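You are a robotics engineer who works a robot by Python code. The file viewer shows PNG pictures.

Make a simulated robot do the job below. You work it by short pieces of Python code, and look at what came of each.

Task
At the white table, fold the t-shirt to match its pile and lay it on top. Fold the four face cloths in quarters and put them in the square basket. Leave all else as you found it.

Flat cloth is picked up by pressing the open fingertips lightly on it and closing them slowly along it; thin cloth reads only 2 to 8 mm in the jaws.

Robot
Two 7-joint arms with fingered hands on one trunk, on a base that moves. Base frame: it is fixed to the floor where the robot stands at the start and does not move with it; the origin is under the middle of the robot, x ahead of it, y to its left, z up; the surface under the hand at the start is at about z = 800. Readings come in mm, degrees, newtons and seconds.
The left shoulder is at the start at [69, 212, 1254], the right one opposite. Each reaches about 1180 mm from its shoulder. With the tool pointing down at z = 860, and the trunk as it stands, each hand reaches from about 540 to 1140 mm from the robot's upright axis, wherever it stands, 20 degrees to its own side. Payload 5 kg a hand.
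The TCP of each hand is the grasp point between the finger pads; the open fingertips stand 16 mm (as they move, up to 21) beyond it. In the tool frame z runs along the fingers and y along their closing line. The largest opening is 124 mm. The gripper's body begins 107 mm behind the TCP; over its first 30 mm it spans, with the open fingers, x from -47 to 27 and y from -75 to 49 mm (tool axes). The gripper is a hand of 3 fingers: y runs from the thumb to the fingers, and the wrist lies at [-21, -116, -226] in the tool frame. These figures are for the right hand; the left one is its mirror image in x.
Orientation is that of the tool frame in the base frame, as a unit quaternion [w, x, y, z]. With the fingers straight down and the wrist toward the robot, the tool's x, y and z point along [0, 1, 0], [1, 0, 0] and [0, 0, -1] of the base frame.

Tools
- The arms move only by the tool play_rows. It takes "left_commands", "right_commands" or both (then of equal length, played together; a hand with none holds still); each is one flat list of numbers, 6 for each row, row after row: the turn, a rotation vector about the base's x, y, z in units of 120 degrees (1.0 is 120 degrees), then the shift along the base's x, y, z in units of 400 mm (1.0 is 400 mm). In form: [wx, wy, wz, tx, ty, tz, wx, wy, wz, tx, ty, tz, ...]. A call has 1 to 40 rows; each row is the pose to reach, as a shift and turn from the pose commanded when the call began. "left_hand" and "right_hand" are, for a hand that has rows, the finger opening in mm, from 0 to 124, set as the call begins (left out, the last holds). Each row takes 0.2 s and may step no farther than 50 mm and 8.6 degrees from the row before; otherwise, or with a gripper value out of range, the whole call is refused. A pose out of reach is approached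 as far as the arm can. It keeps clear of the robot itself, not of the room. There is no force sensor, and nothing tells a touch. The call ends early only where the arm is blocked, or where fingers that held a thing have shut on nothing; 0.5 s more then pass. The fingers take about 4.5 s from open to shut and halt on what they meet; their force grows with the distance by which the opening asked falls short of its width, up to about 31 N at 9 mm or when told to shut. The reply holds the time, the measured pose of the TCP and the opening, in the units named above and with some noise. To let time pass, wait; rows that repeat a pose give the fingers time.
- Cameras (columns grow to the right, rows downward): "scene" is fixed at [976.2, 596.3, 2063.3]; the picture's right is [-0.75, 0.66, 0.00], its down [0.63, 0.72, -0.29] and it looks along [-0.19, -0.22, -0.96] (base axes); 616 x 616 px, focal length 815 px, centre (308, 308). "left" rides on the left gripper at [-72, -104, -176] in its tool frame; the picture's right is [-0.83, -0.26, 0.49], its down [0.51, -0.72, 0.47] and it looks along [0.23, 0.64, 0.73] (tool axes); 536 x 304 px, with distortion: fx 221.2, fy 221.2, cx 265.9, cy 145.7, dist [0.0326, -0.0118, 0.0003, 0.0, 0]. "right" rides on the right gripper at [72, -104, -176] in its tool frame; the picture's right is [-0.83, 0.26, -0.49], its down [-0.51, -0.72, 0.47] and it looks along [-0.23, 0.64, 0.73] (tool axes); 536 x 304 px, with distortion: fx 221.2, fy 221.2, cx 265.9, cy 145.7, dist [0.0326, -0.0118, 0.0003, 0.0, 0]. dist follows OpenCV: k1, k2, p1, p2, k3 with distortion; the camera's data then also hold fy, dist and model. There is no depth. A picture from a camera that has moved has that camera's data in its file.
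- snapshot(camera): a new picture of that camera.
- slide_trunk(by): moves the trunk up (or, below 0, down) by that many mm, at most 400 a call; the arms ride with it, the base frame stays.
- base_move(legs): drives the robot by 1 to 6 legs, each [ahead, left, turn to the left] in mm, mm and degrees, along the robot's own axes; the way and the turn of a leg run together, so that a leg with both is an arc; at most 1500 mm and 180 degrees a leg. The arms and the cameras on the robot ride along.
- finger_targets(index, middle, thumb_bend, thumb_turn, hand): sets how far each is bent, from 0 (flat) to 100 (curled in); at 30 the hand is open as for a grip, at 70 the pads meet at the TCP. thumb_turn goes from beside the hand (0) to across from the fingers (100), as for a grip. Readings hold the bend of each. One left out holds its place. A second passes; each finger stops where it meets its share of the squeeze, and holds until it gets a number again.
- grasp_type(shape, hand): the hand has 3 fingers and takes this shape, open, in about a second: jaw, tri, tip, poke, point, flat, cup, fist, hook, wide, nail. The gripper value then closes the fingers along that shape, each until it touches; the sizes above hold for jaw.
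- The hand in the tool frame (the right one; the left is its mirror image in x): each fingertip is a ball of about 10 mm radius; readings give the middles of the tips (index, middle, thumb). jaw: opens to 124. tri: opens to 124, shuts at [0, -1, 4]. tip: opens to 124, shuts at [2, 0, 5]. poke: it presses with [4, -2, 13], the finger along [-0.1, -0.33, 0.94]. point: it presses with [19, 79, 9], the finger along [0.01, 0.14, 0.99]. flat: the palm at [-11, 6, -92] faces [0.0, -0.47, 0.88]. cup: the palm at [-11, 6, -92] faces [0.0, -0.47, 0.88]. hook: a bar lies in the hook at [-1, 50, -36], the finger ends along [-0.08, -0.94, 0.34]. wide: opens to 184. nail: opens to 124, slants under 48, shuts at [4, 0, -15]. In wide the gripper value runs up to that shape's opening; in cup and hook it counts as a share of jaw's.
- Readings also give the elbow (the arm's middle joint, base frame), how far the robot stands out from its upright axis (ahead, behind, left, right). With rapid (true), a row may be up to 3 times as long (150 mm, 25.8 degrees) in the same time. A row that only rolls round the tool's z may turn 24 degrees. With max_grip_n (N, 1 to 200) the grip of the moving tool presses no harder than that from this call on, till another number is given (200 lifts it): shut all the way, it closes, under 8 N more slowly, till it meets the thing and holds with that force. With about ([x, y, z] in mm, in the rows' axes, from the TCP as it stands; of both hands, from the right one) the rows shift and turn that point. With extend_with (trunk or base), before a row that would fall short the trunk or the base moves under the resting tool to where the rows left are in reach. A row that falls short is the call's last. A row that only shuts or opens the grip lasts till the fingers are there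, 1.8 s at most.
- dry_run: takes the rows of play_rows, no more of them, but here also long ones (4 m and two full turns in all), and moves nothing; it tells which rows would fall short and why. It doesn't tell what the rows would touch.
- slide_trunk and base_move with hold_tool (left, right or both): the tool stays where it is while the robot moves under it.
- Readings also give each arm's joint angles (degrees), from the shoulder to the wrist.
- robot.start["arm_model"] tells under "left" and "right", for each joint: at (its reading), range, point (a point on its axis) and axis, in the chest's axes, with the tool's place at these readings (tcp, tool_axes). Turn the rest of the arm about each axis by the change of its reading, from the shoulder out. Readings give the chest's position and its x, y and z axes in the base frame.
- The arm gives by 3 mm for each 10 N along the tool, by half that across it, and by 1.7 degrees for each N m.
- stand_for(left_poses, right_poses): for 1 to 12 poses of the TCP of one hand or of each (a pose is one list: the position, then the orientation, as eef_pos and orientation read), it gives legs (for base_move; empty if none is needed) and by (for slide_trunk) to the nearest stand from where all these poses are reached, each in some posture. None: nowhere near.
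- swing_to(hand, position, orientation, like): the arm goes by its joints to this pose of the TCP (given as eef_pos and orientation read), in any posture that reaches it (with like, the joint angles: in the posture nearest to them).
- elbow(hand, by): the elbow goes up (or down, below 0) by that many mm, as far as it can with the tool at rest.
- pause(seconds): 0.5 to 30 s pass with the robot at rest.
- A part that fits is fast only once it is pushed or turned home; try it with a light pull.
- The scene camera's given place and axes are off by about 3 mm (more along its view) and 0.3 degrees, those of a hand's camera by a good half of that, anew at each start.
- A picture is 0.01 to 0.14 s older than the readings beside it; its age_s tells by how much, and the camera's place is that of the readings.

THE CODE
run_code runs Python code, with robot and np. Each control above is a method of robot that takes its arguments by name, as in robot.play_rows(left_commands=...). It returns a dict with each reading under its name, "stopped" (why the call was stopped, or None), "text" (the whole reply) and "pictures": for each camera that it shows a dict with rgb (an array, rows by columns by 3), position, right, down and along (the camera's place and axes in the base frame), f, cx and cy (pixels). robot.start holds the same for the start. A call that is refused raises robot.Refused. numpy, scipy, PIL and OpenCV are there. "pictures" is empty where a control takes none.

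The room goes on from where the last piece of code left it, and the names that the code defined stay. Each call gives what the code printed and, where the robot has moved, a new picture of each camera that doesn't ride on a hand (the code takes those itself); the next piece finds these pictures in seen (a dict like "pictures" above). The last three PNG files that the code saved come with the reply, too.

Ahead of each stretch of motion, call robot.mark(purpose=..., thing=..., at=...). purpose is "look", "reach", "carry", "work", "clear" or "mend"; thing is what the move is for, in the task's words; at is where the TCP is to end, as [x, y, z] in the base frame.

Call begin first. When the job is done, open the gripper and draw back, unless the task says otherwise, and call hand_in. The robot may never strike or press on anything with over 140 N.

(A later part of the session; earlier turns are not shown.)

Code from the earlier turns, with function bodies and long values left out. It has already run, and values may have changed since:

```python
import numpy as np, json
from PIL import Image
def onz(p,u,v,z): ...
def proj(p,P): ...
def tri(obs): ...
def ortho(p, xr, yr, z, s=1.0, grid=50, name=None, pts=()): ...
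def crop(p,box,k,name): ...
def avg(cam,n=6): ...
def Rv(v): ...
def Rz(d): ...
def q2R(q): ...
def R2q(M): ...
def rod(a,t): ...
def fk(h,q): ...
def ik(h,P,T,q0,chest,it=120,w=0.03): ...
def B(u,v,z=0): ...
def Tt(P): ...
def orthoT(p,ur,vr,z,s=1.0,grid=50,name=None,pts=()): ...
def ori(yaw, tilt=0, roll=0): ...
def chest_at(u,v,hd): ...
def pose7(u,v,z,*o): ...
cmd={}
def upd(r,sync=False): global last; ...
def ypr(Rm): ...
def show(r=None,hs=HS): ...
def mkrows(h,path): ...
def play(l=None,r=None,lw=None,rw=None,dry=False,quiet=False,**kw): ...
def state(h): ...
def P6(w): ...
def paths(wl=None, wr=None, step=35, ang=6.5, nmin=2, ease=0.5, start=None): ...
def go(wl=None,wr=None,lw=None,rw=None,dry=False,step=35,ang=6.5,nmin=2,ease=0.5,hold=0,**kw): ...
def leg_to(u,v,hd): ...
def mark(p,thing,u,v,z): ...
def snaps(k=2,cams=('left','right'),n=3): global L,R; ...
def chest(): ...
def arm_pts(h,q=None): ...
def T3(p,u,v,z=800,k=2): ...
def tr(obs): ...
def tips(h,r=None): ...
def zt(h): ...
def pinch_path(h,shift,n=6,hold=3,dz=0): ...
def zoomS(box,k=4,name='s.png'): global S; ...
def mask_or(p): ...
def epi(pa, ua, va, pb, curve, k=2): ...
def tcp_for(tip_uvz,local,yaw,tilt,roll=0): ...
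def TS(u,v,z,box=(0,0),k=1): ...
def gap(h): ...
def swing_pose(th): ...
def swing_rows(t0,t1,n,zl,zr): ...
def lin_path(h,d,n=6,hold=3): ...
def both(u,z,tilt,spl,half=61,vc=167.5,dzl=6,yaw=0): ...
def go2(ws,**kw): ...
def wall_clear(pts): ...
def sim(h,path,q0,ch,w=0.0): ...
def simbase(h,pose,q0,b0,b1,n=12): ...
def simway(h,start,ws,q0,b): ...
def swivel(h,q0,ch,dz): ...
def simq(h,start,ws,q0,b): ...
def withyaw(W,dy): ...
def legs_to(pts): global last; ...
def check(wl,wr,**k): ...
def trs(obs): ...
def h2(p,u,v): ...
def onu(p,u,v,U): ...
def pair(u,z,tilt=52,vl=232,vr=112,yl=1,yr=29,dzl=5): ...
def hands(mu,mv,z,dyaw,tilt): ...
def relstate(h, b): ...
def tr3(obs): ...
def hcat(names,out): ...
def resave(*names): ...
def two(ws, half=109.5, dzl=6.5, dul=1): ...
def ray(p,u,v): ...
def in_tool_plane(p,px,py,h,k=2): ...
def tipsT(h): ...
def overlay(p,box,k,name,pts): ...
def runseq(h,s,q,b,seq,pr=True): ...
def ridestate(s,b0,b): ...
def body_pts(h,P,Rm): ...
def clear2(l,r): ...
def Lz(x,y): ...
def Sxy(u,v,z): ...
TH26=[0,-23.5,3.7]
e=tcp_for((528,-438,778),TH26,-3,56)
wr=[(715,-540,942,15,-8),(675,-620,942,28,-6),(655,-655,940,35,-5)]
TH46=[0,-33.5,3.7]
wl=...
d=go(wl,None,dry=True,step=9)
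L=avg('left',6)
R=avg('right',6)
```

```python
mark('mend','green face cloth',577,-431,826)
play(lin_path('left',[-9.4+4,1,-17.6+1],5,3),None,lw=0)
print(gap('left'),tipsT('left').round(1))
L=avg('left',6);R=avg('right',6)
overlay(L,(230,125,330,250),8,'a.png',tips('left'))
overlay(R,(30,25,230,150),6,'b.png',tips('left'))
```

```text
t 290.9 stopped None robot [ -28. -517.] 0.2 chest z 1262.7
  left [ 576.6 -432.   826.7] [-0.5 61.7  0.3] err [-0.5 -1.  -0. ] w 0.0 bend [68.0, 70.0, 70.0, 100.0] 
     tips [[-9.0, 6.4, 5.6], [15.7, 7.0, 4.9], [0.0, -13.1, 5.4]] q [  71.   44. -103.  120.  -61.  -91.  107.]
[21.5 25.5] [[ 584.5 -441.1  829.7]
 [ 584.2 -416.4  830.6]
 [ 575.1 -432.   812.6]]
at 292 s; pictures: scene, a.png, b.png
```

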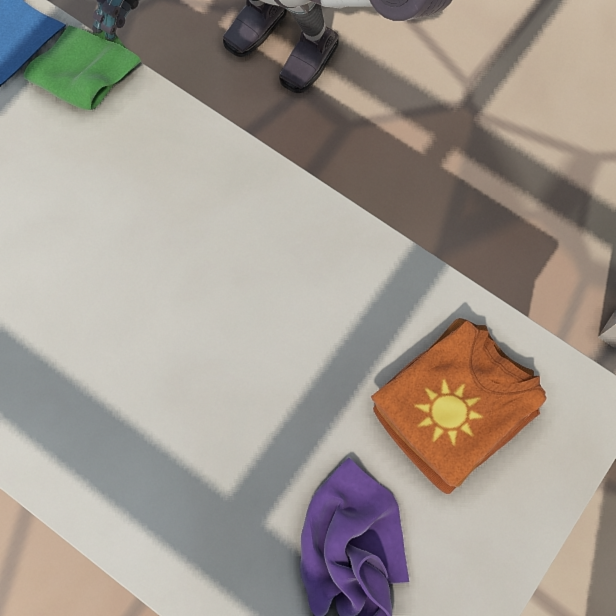

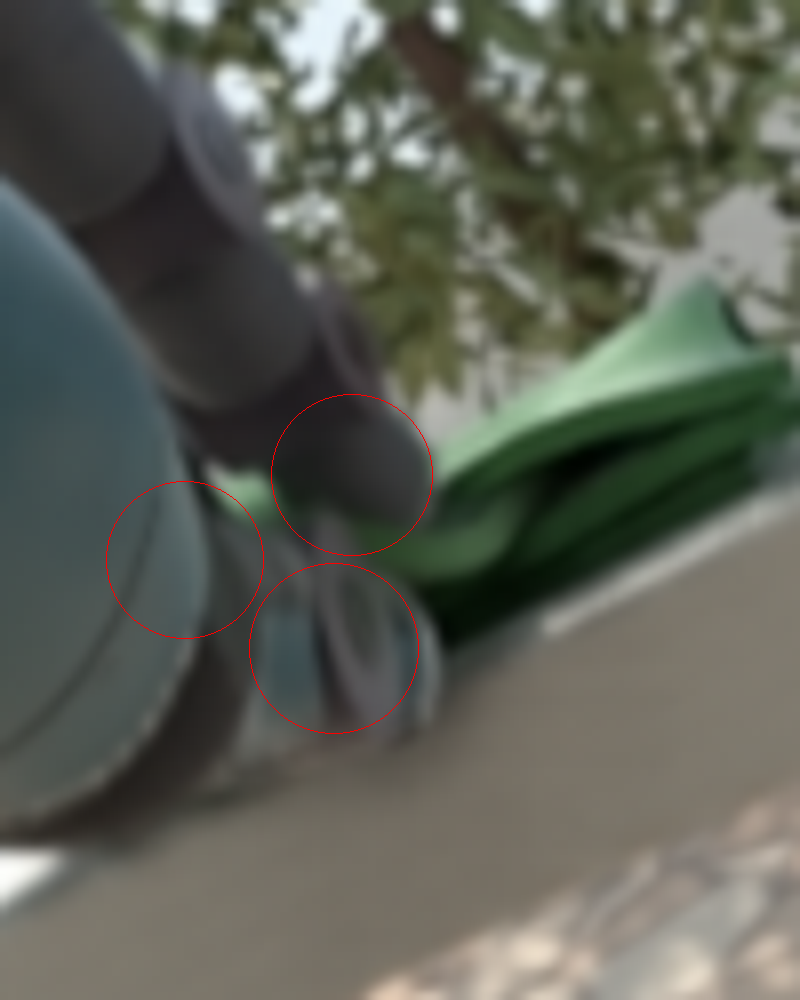

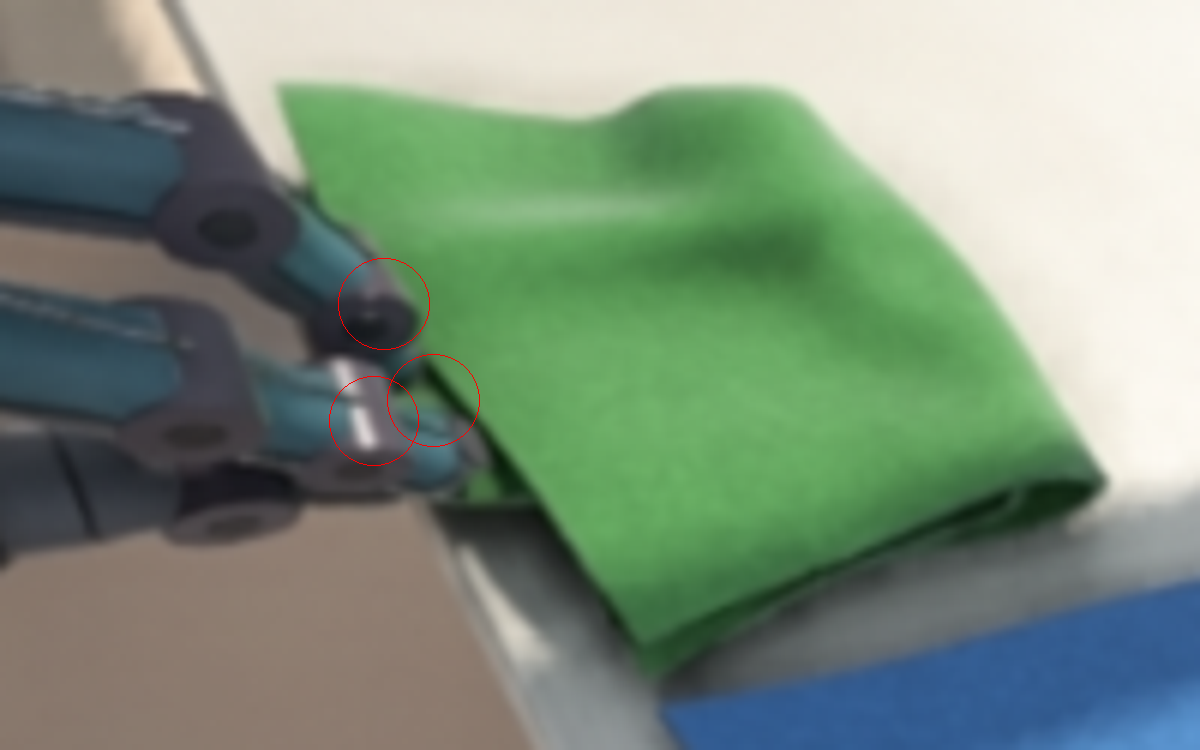

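```python
wl=[(598,-436,885,0,52),(660,-445,930,0,36),(740,-455,945,0,16),(805,-462,930,0,2),(835,-465,905,0,-5)]
check(wl,None,step=22); l,_=paths(wl,None,step=22); print(clear2(l,[cmd['right']])); d=play(l,dry=True)
assert 'every row is in reach' in d['text']
mark('mend','green face cloth',*wl[-1][:3])
play(l+[l[-1]])
print(gap('left'))
snaps(2,n=4); S=avg('scene',6)
```

```text
left 15 err 0.0 wall 577 j4 131.0 q [101.  29. -81.  86.  50. -73.  59.] elb [ 457. -102. 1144.]
47
every row is in reach
left fingertips at the last pose, as now bent (base frame): [[924.0, -282.0, 899.0], [917.0, -257.0, 901.0], [907.0, -276.0, 902.0]]
t 295.2 stopped None robot [ -28. -517.] 0.2 chest z 1263.7
  left [ 835.2 -464.9  905.1] [-0.1 -5.2 -0.3] err [0.2 0.1 0.1] w 0.0 bend [70.0, 71.0, 70.0, 100.0] 
     tips [[-9.8, 5.9, 5.6], [16.4, 2.9, 3.6], [0.1, -7.8, 3.3]] q [100.  29. -80.  86.  50. -73.  59.]
[17.1 19.5]
at 295 s; pictures: scene, left.png, right.png
```

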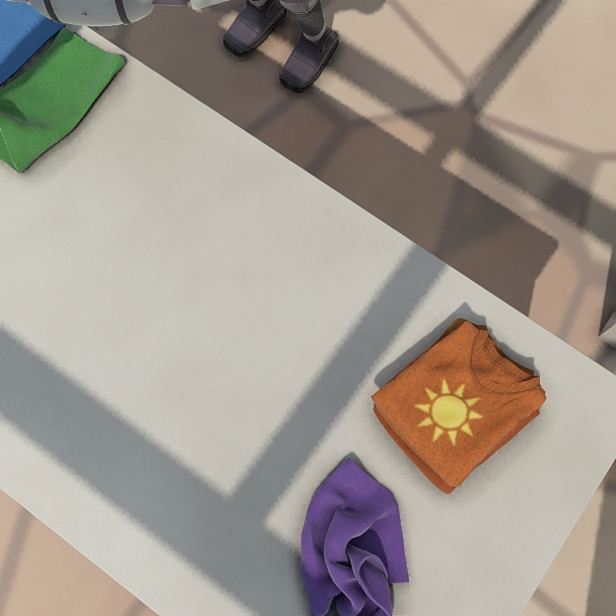

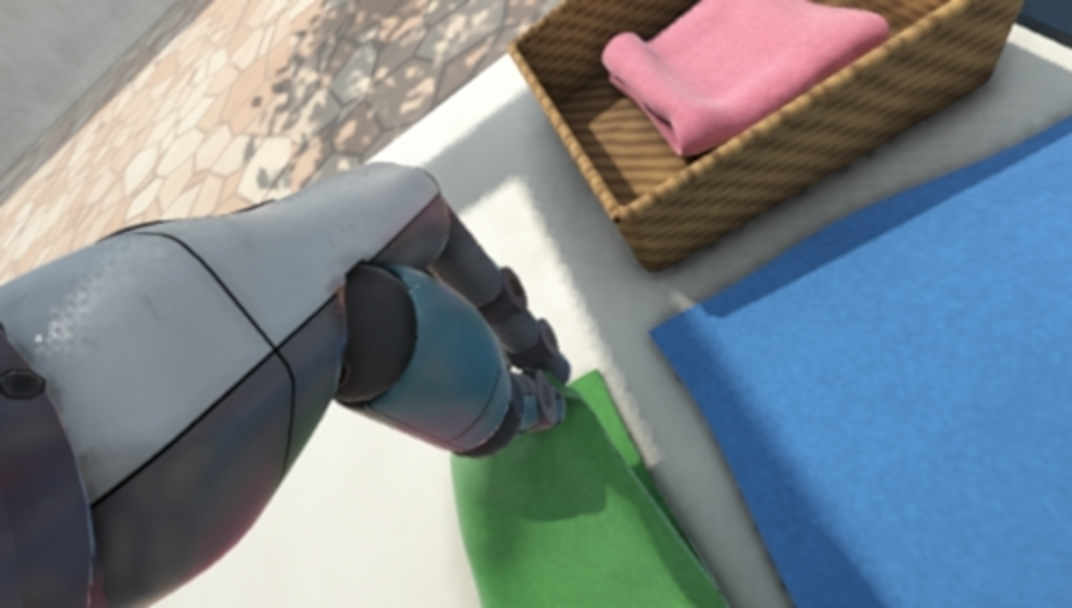

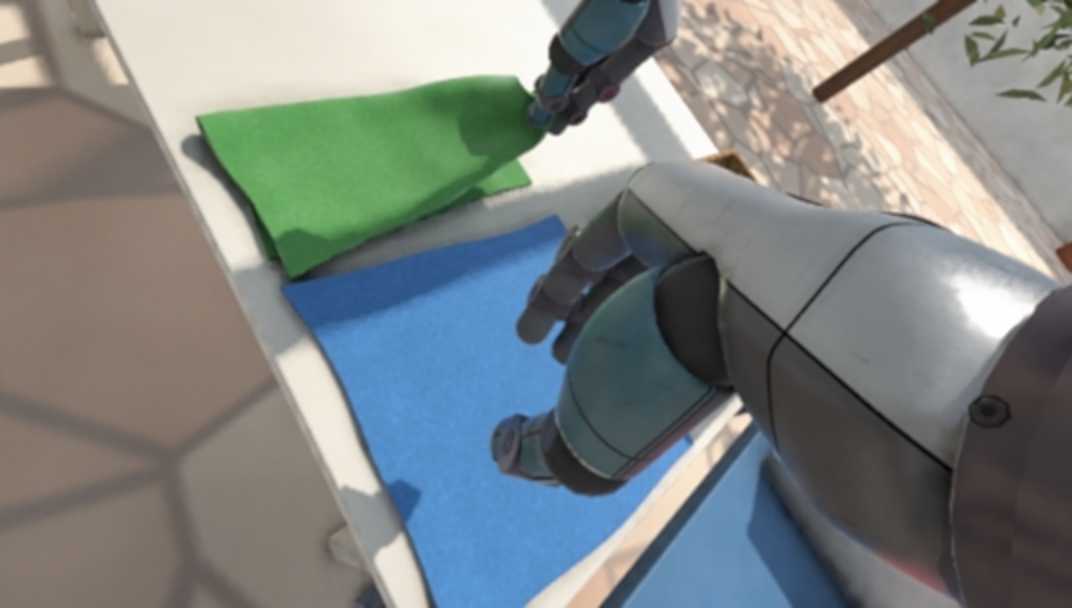

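```python
L=avg('left',8);R=avg('right',8)
print('B left',T3(L,597,370,806),'edge',T3(L,640,462,806),'B right',T3(R,530,184,800), tr([(L,597,370),(R,530,184)]))
orthoT(R,(570,950),(-560,-300),803,2.6,50,'a1.png'); orthoT(L,(570,950),(-560,-300),807,2.6,50,'b1.png'); orthoT(S,(570,950),(-560,-300),803,2.6,50,'c1.png'); hcat(['a1.png','b1.png','c1.png'],'a.png')
crop(L,(235,150,335,250),9,'b.png'); crop(R,(215,20,315,110),9,'c.png')
resave('a.png','b.png','c.png')
```

```text
B left [ 867.4 -477.4  806. ] edge [ 802.6 -478.2  806. ] B right [ 862.4 -481.2  800. ] (array([ 876.2, -473.6,  785.8]), [0.4, 0.4])
at 295 s; pictures: c1.png, b.png, c.png
```

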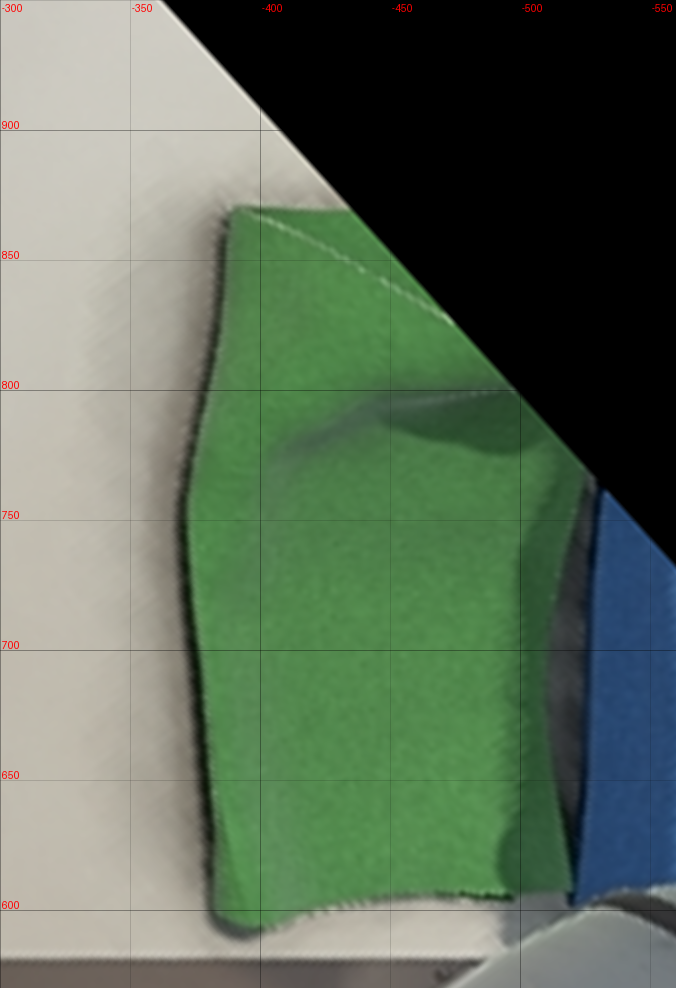

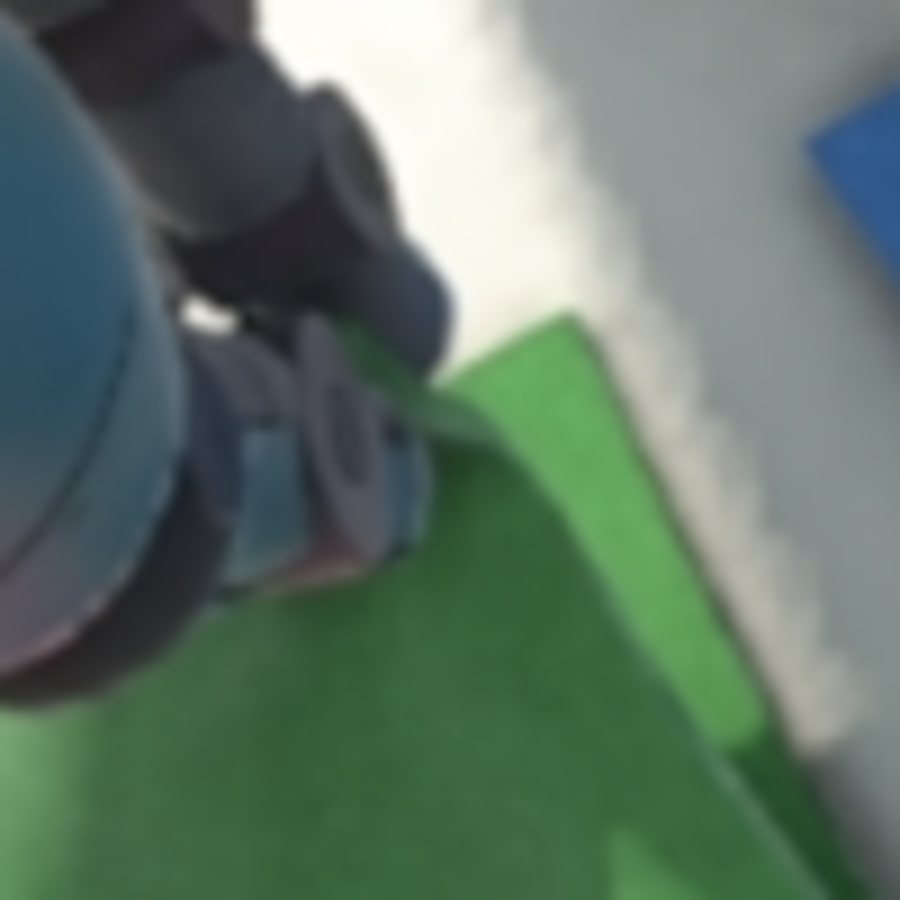

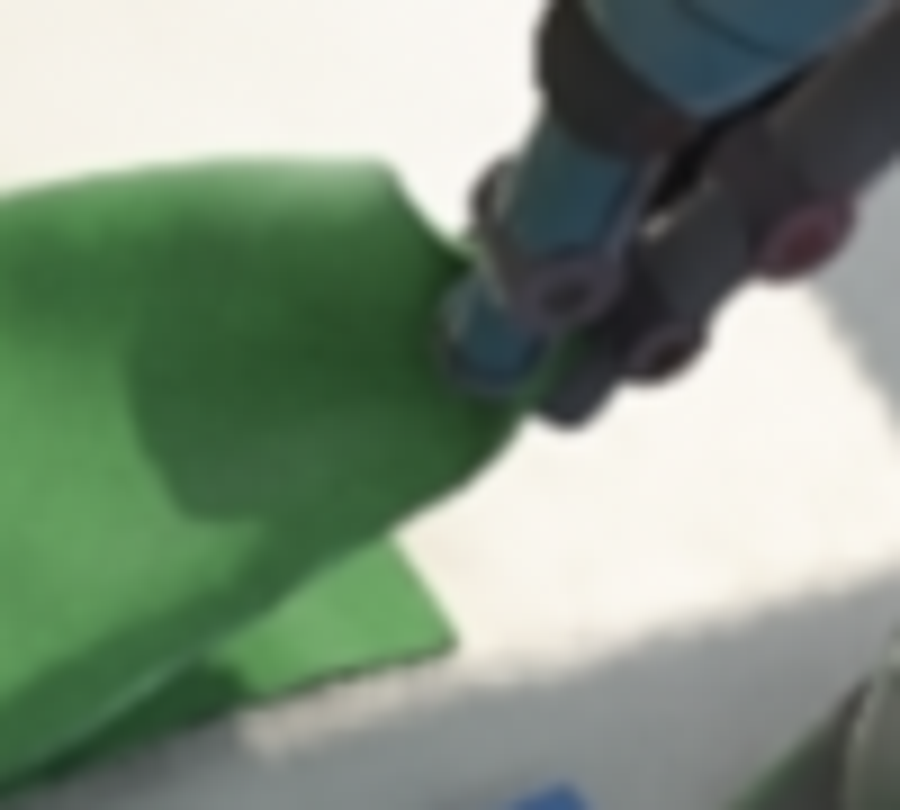

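```python
wl=[(842,-442,892,-5,-8),(851,-450,858,-8,-12),(858,-468,829,-10,-16)]
check(wl,None,step=14); l,_=paths(wl,None,step=14); print(clear2(l,[cmd['right']])); d=play(l,dry=True)
assert 'every row is in reach' in d['text']
mark('mend','green face cloth',*wl[-1][:3])
play(l+[l[-1]])
print(gap('left'))
snaps(2,n=6); S=avg('scene',6)
orthoT(R,(570,950),(-560,-300),803,2.2,50,'a1.png'); orthoT(L,(570,950),(-560,-300),809,2.2,50,'b1.png'); orthoT(S,(570,950),(-560,-300),803,2.2,50,'c1.png'); hcat(['a1.png','b1.png','c1.png'],'d.png')
for a,b in (('left.png','e.png'),('right.png','f.png'),('d.png','g.png')): Image.open(a).save(b)
```

```text
left 8 err 0.0 wall 718 j4 85.0 q [ 98.  22. -81.  67.  62. -68.  37.] elb [ 474. -157. 1123.]
74
every row is in reach
left fingertips at the last pose, as now bent (base frame): [[944.0, -281.0, 822.0], [941.0, -256.0, 824.0], [931.0, -272.0, 827.0]]
t 297.1 stopped None robot [ -28. -517.] 0.2 chest z 1262.4
  left [ 859.2 -468.3  828.9] [ -9.9 -16.3  -0.1] err [ 1.2 -0.3 -0.1] w 0.0 bend [70.0, 71.0, 70.0, 100.0] 
     tips [[-9.8, 5.9, 5.6], [16.1, 4.2, 3.6], [0.1, -7.8, 3.3]] q [ 98.  22. -81.  67.  62. -68.  37.]
[17.1 20. ]
at 297 s; pictures: scene, e.png, f.png, g.png
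```

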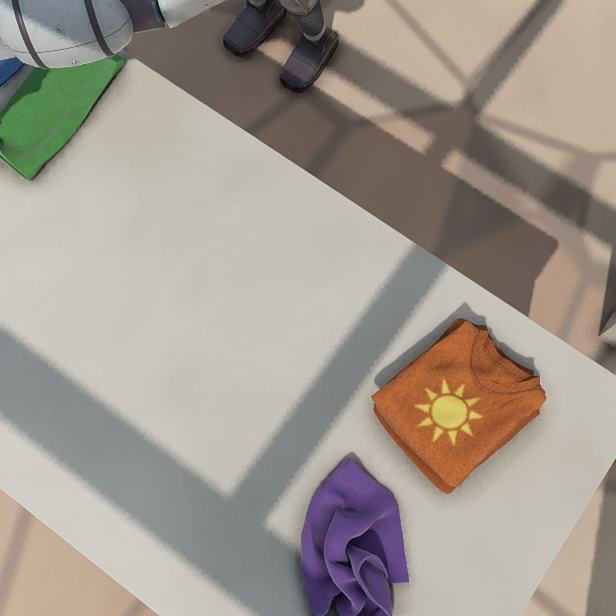

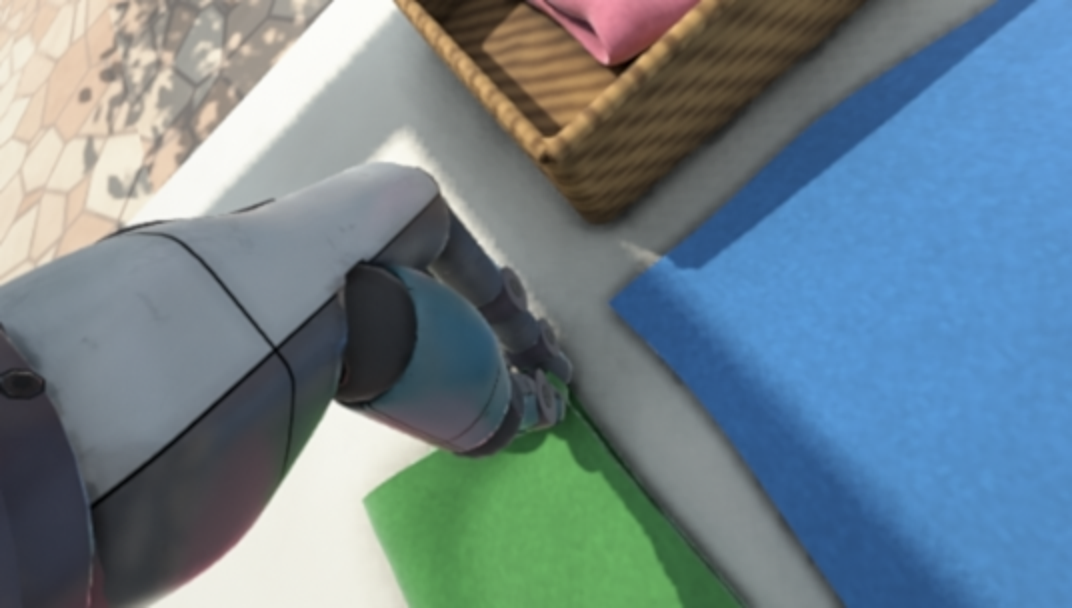

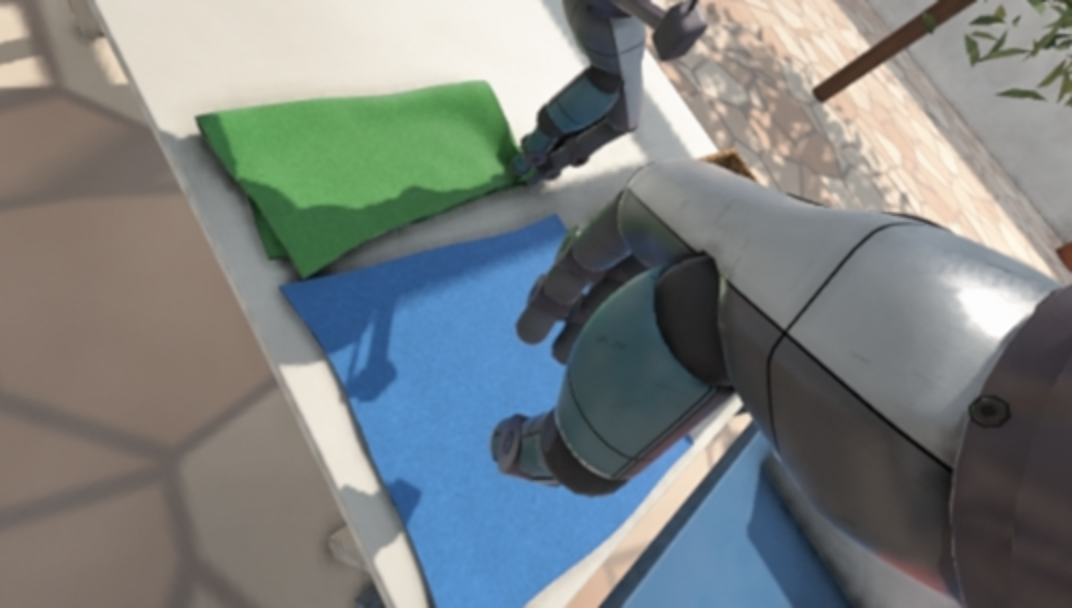

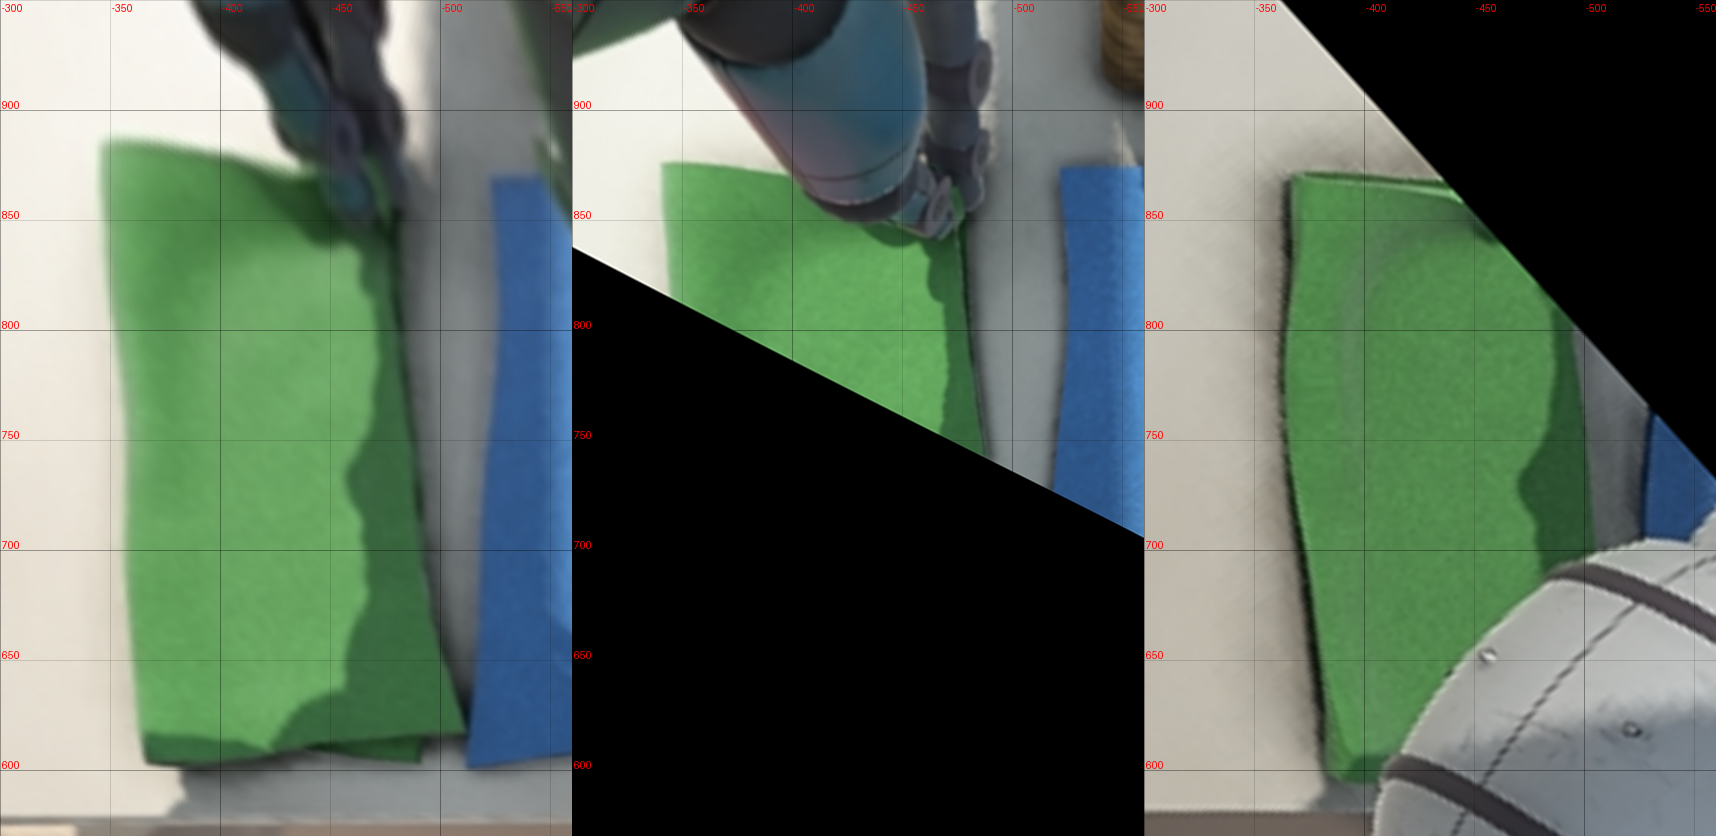

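```python
l0=lin_path('left',[2,0,4],2,2)
st=state('left'); st[0]+=2; st[2]+=4
l1,_=paths([(866,-470,856,-10,-14),(820,-450,872,-3,-5),(750,-425,850,5,1)],None,start={'left':st},step=28)
mark('clear','green face cloth',750,-425,850)
play(l0,lw=22,quiet=True)
play(l1,lw=70)
snaps(2,n=4); S=avg('scene',4)
orthoT(R,(540,950),(-560,-300),803,2.2,50,'a1.png'); orthoT(L,(540,950),(-560,-300),809,2.2,50,'b1.png'); orthoT(S,(540,950),(-560,-300),803,2.2,50,'c1.png'); hcat(['a1.png','b1.png','c1.png'],'d.png')
for a,b in (('right.png','f.png'),('d.png','g.png')): Image.open(a).save(b)
```

```text
t 300.0 stopped None robot [ -28. -517.] 0.2 chest z 1263.5
  left [ 750.8 -425.2  849.5] [ 5.1  1.1 -0.2] err [ 0.8 -0.2 -0.5] w 66.9 bend [48.0, 48.0, 50.0, 100.0] 
     tips [[-7.5, 44.0, 5.0], [16.5, 43.8, 5.4], [-0.7, -45.0, 2.5]] q [ 94.  39. -83. 103.  35. -74.  75.]
at 300 s; pictures: scene, d.png, f.png, g.png
```

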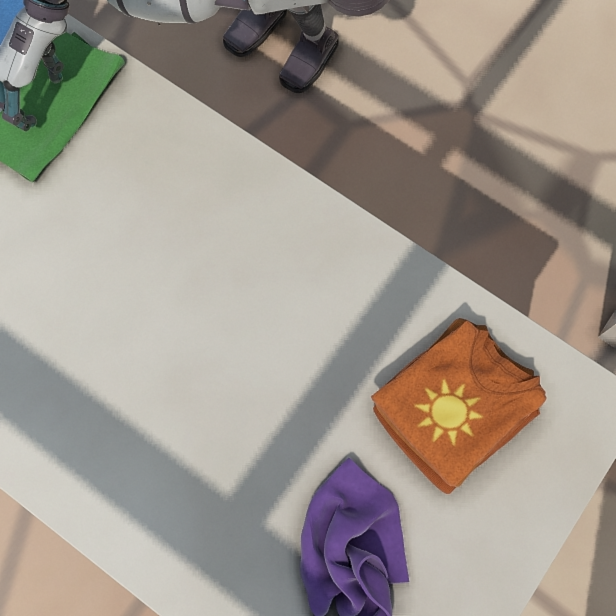

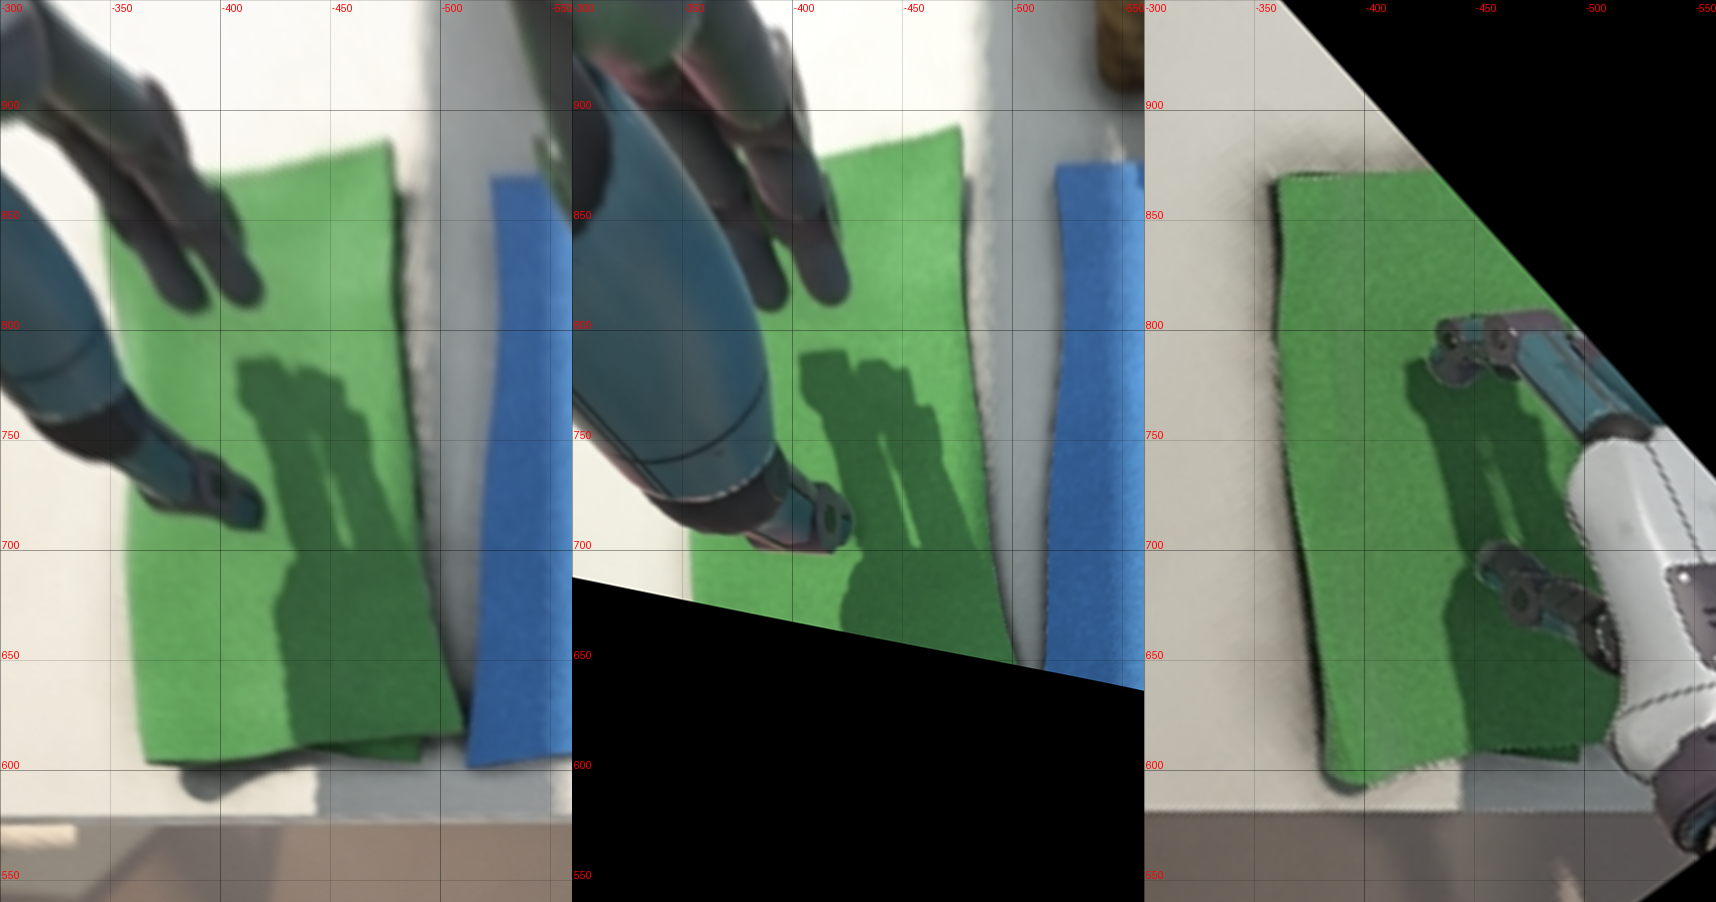

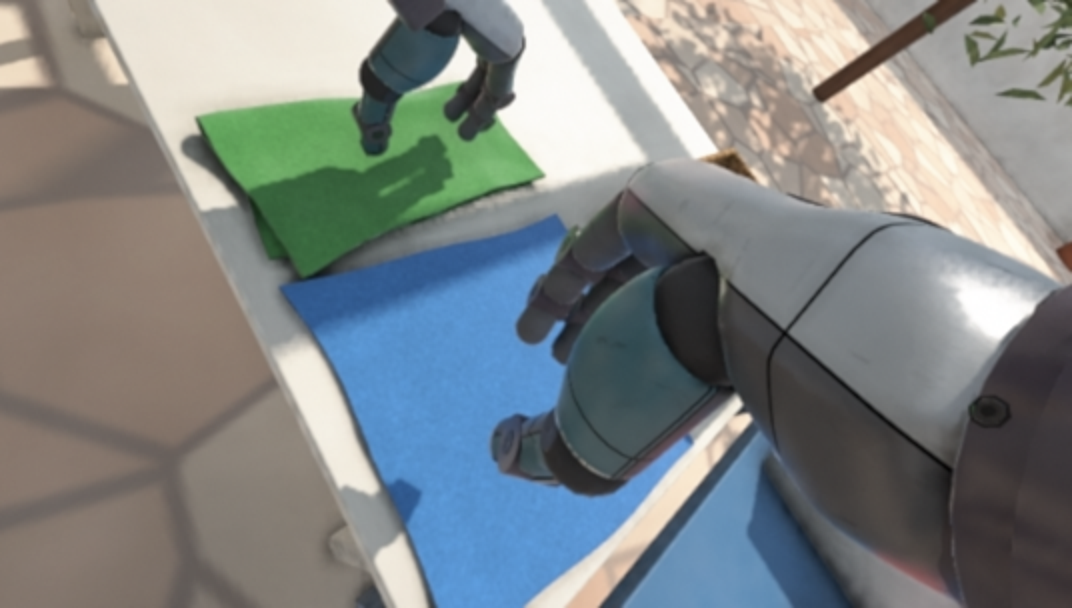

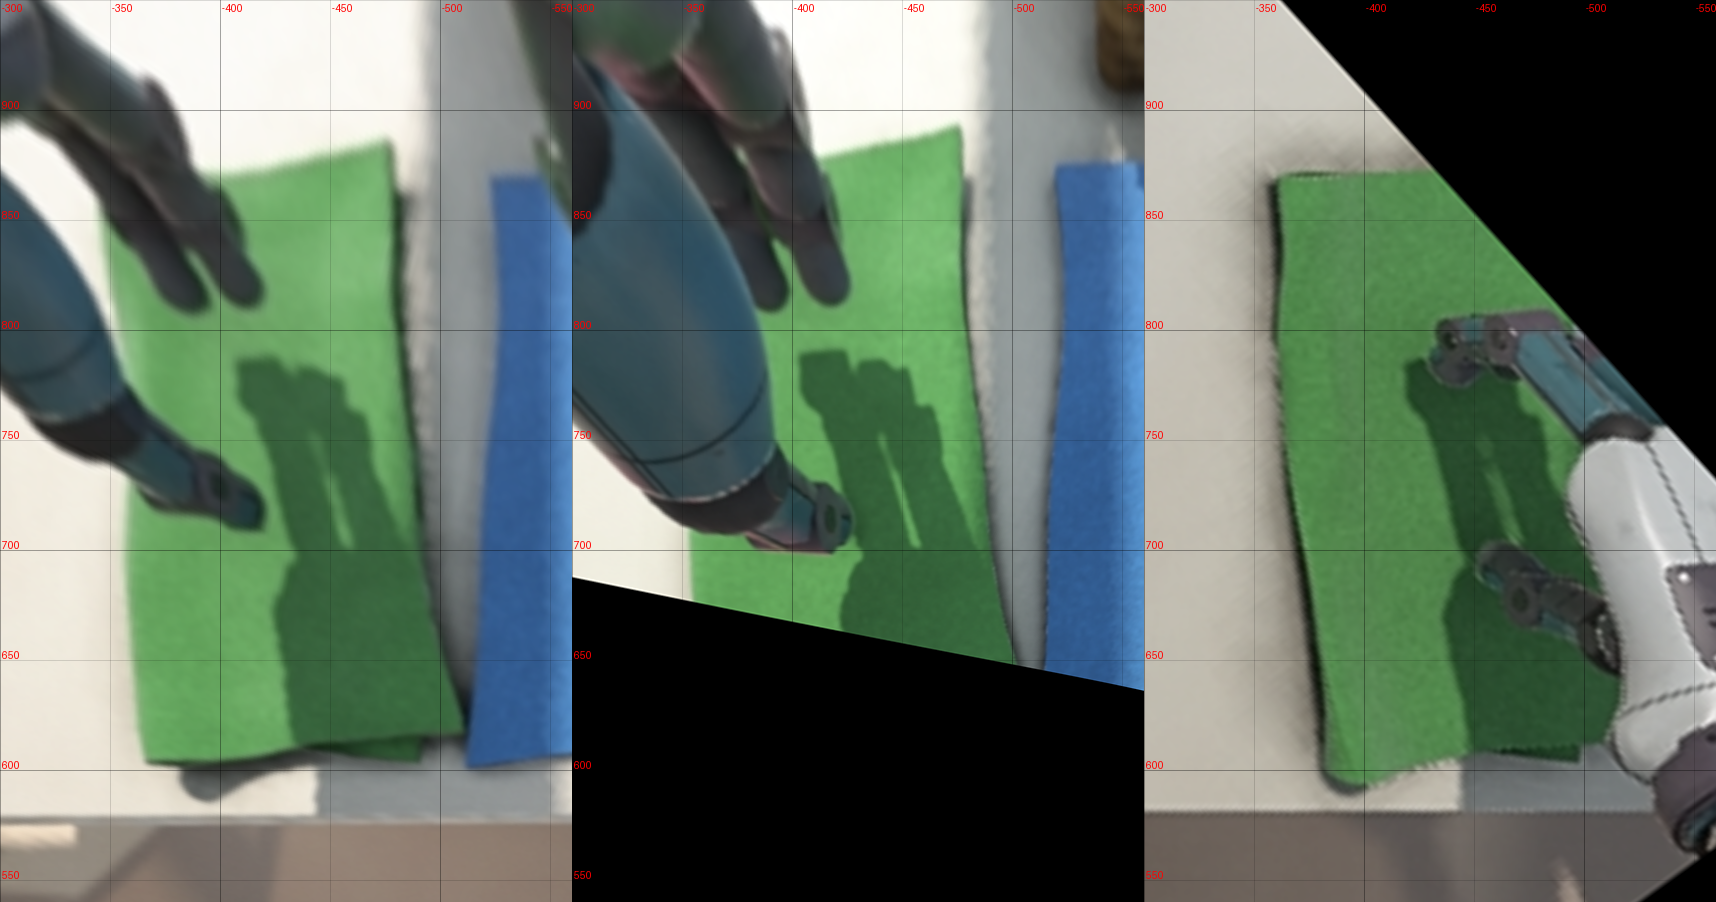

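```python
show()
snaps()
S=avg('scene',4)
from PIL import Image
Image.fromarray(S['rgb'].astype(np.uint8)).resize((1232,1232),Image.LANCZOS).save('scene.png')
```

```text
t 300.0 stopped None robot [ -28. -517.] 0.2 chest z 1263.5
  left [ 750.8 -425.2  849.5] [ 5.1  1.1 -0.2] err [ 0.8 -0.2 -0.5] w 66.9 bend [48.0, 48.0, 50.0, 100.0] 
     tips [[-7.5, 44.0, 5.0], [16.5, 43.8, 5.4], [-0.7, -45.0, 2.5]] q [ 94.  39. -83. 103.  35. -74.  75.]
  right [ 656.1 -655.4  940.3] [35. -5.  0.] err [ 1.1 -0.4  0.3] w 40.2 bend [57.0, 57.0, 58.0, 100.0] 
     tips [[8.3, 29.6, 5.1], [-14.9, 30.0, 5.3], [0.1, -30.5, 2.6]] q [ 125.   52. -112.  115.   70.  -47.   36.]
at 300 s; pictures: left.png, right.png, scene.png
```

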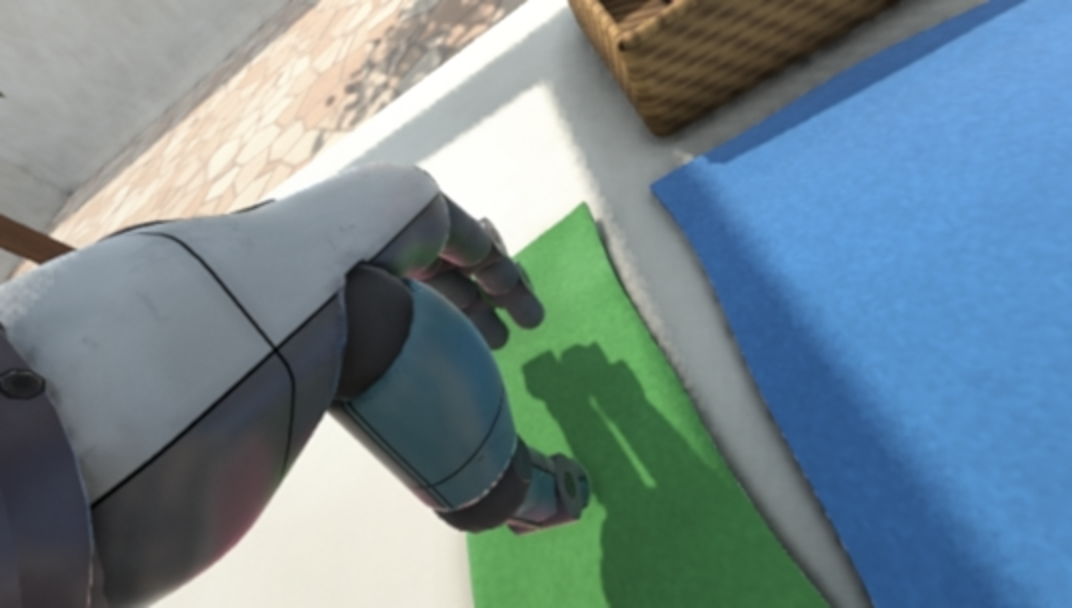

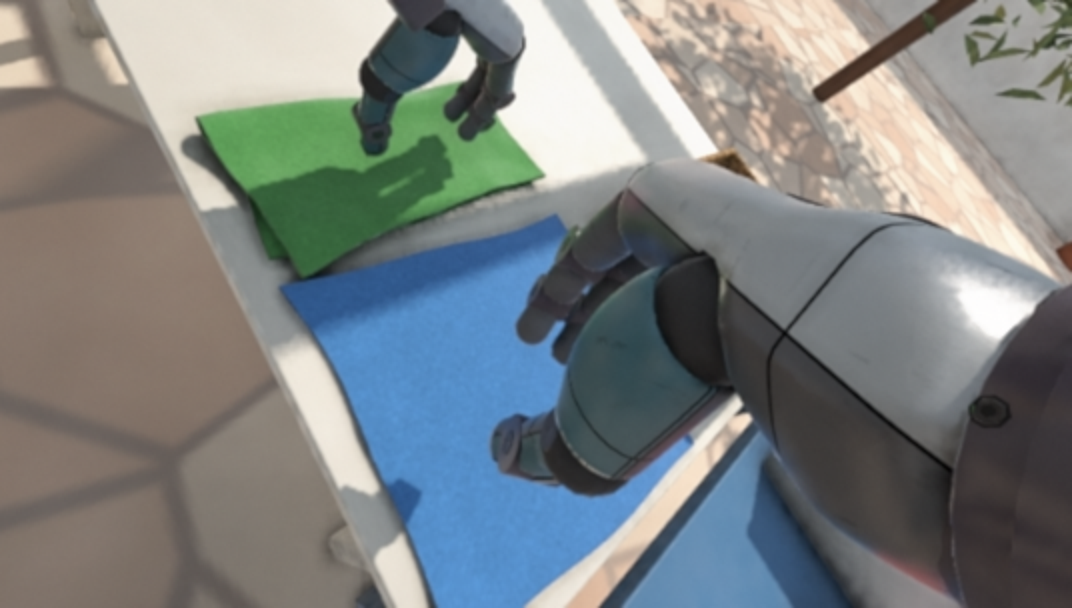

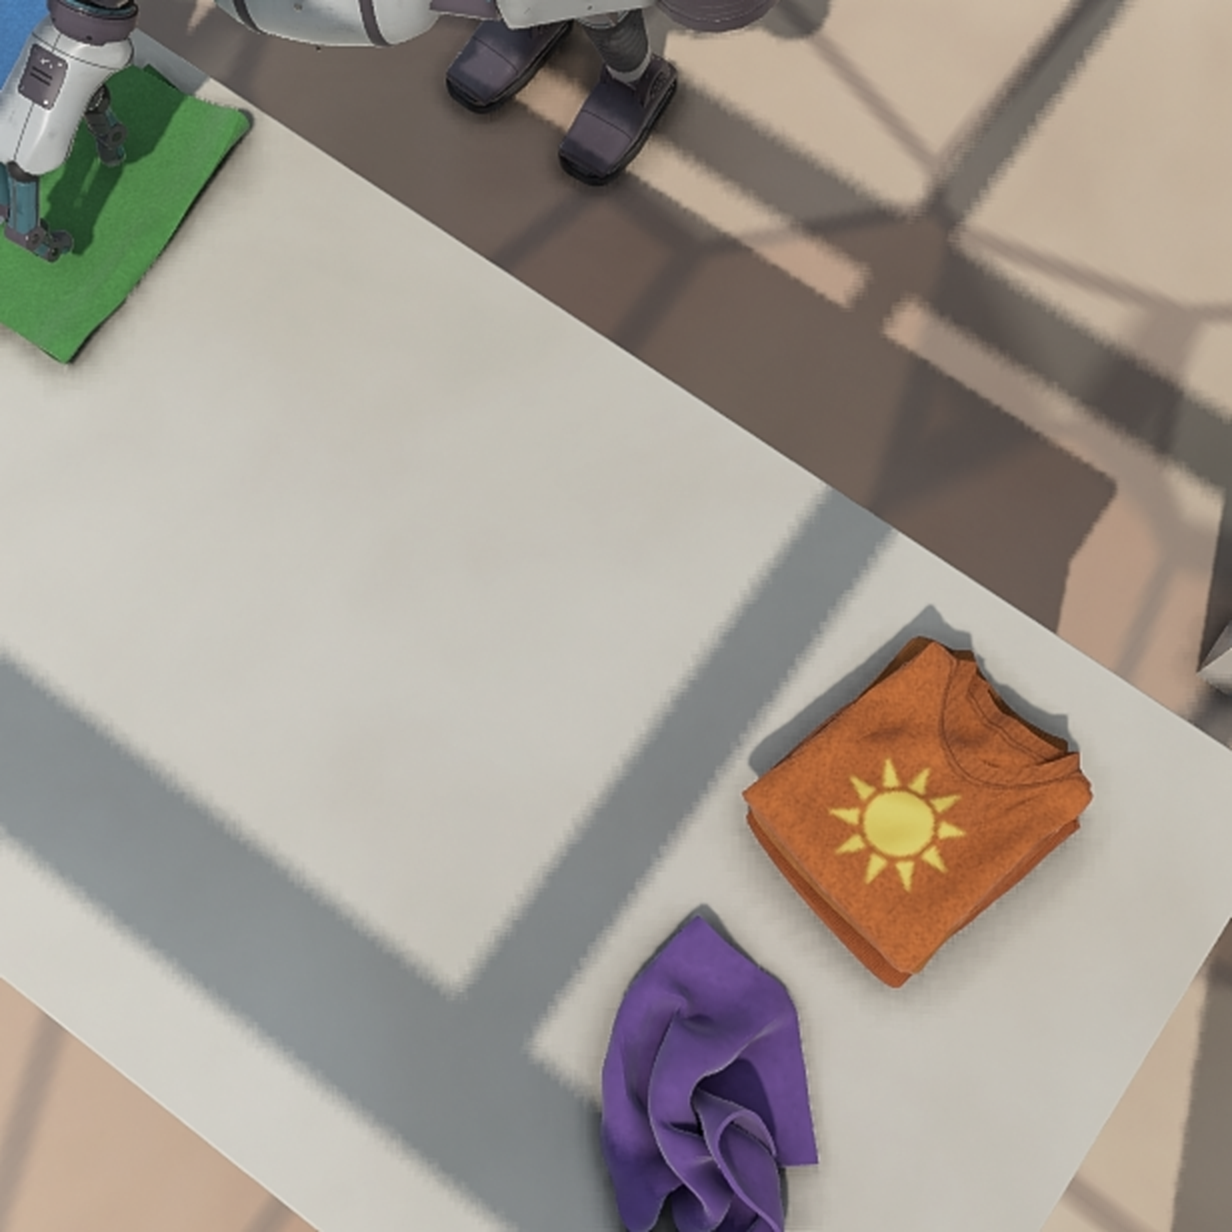

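```python
orthoT(R,(540,940),(-620,-280),808,2.0,50,'a.png')
orthoT(S,(540,940),(-620,-280),806,2.0,50,'b.png')
hcat(['a.png','b.png'],'c.png')
```

```text
at 300 s; pictures: a.png, b.png, c.png
```

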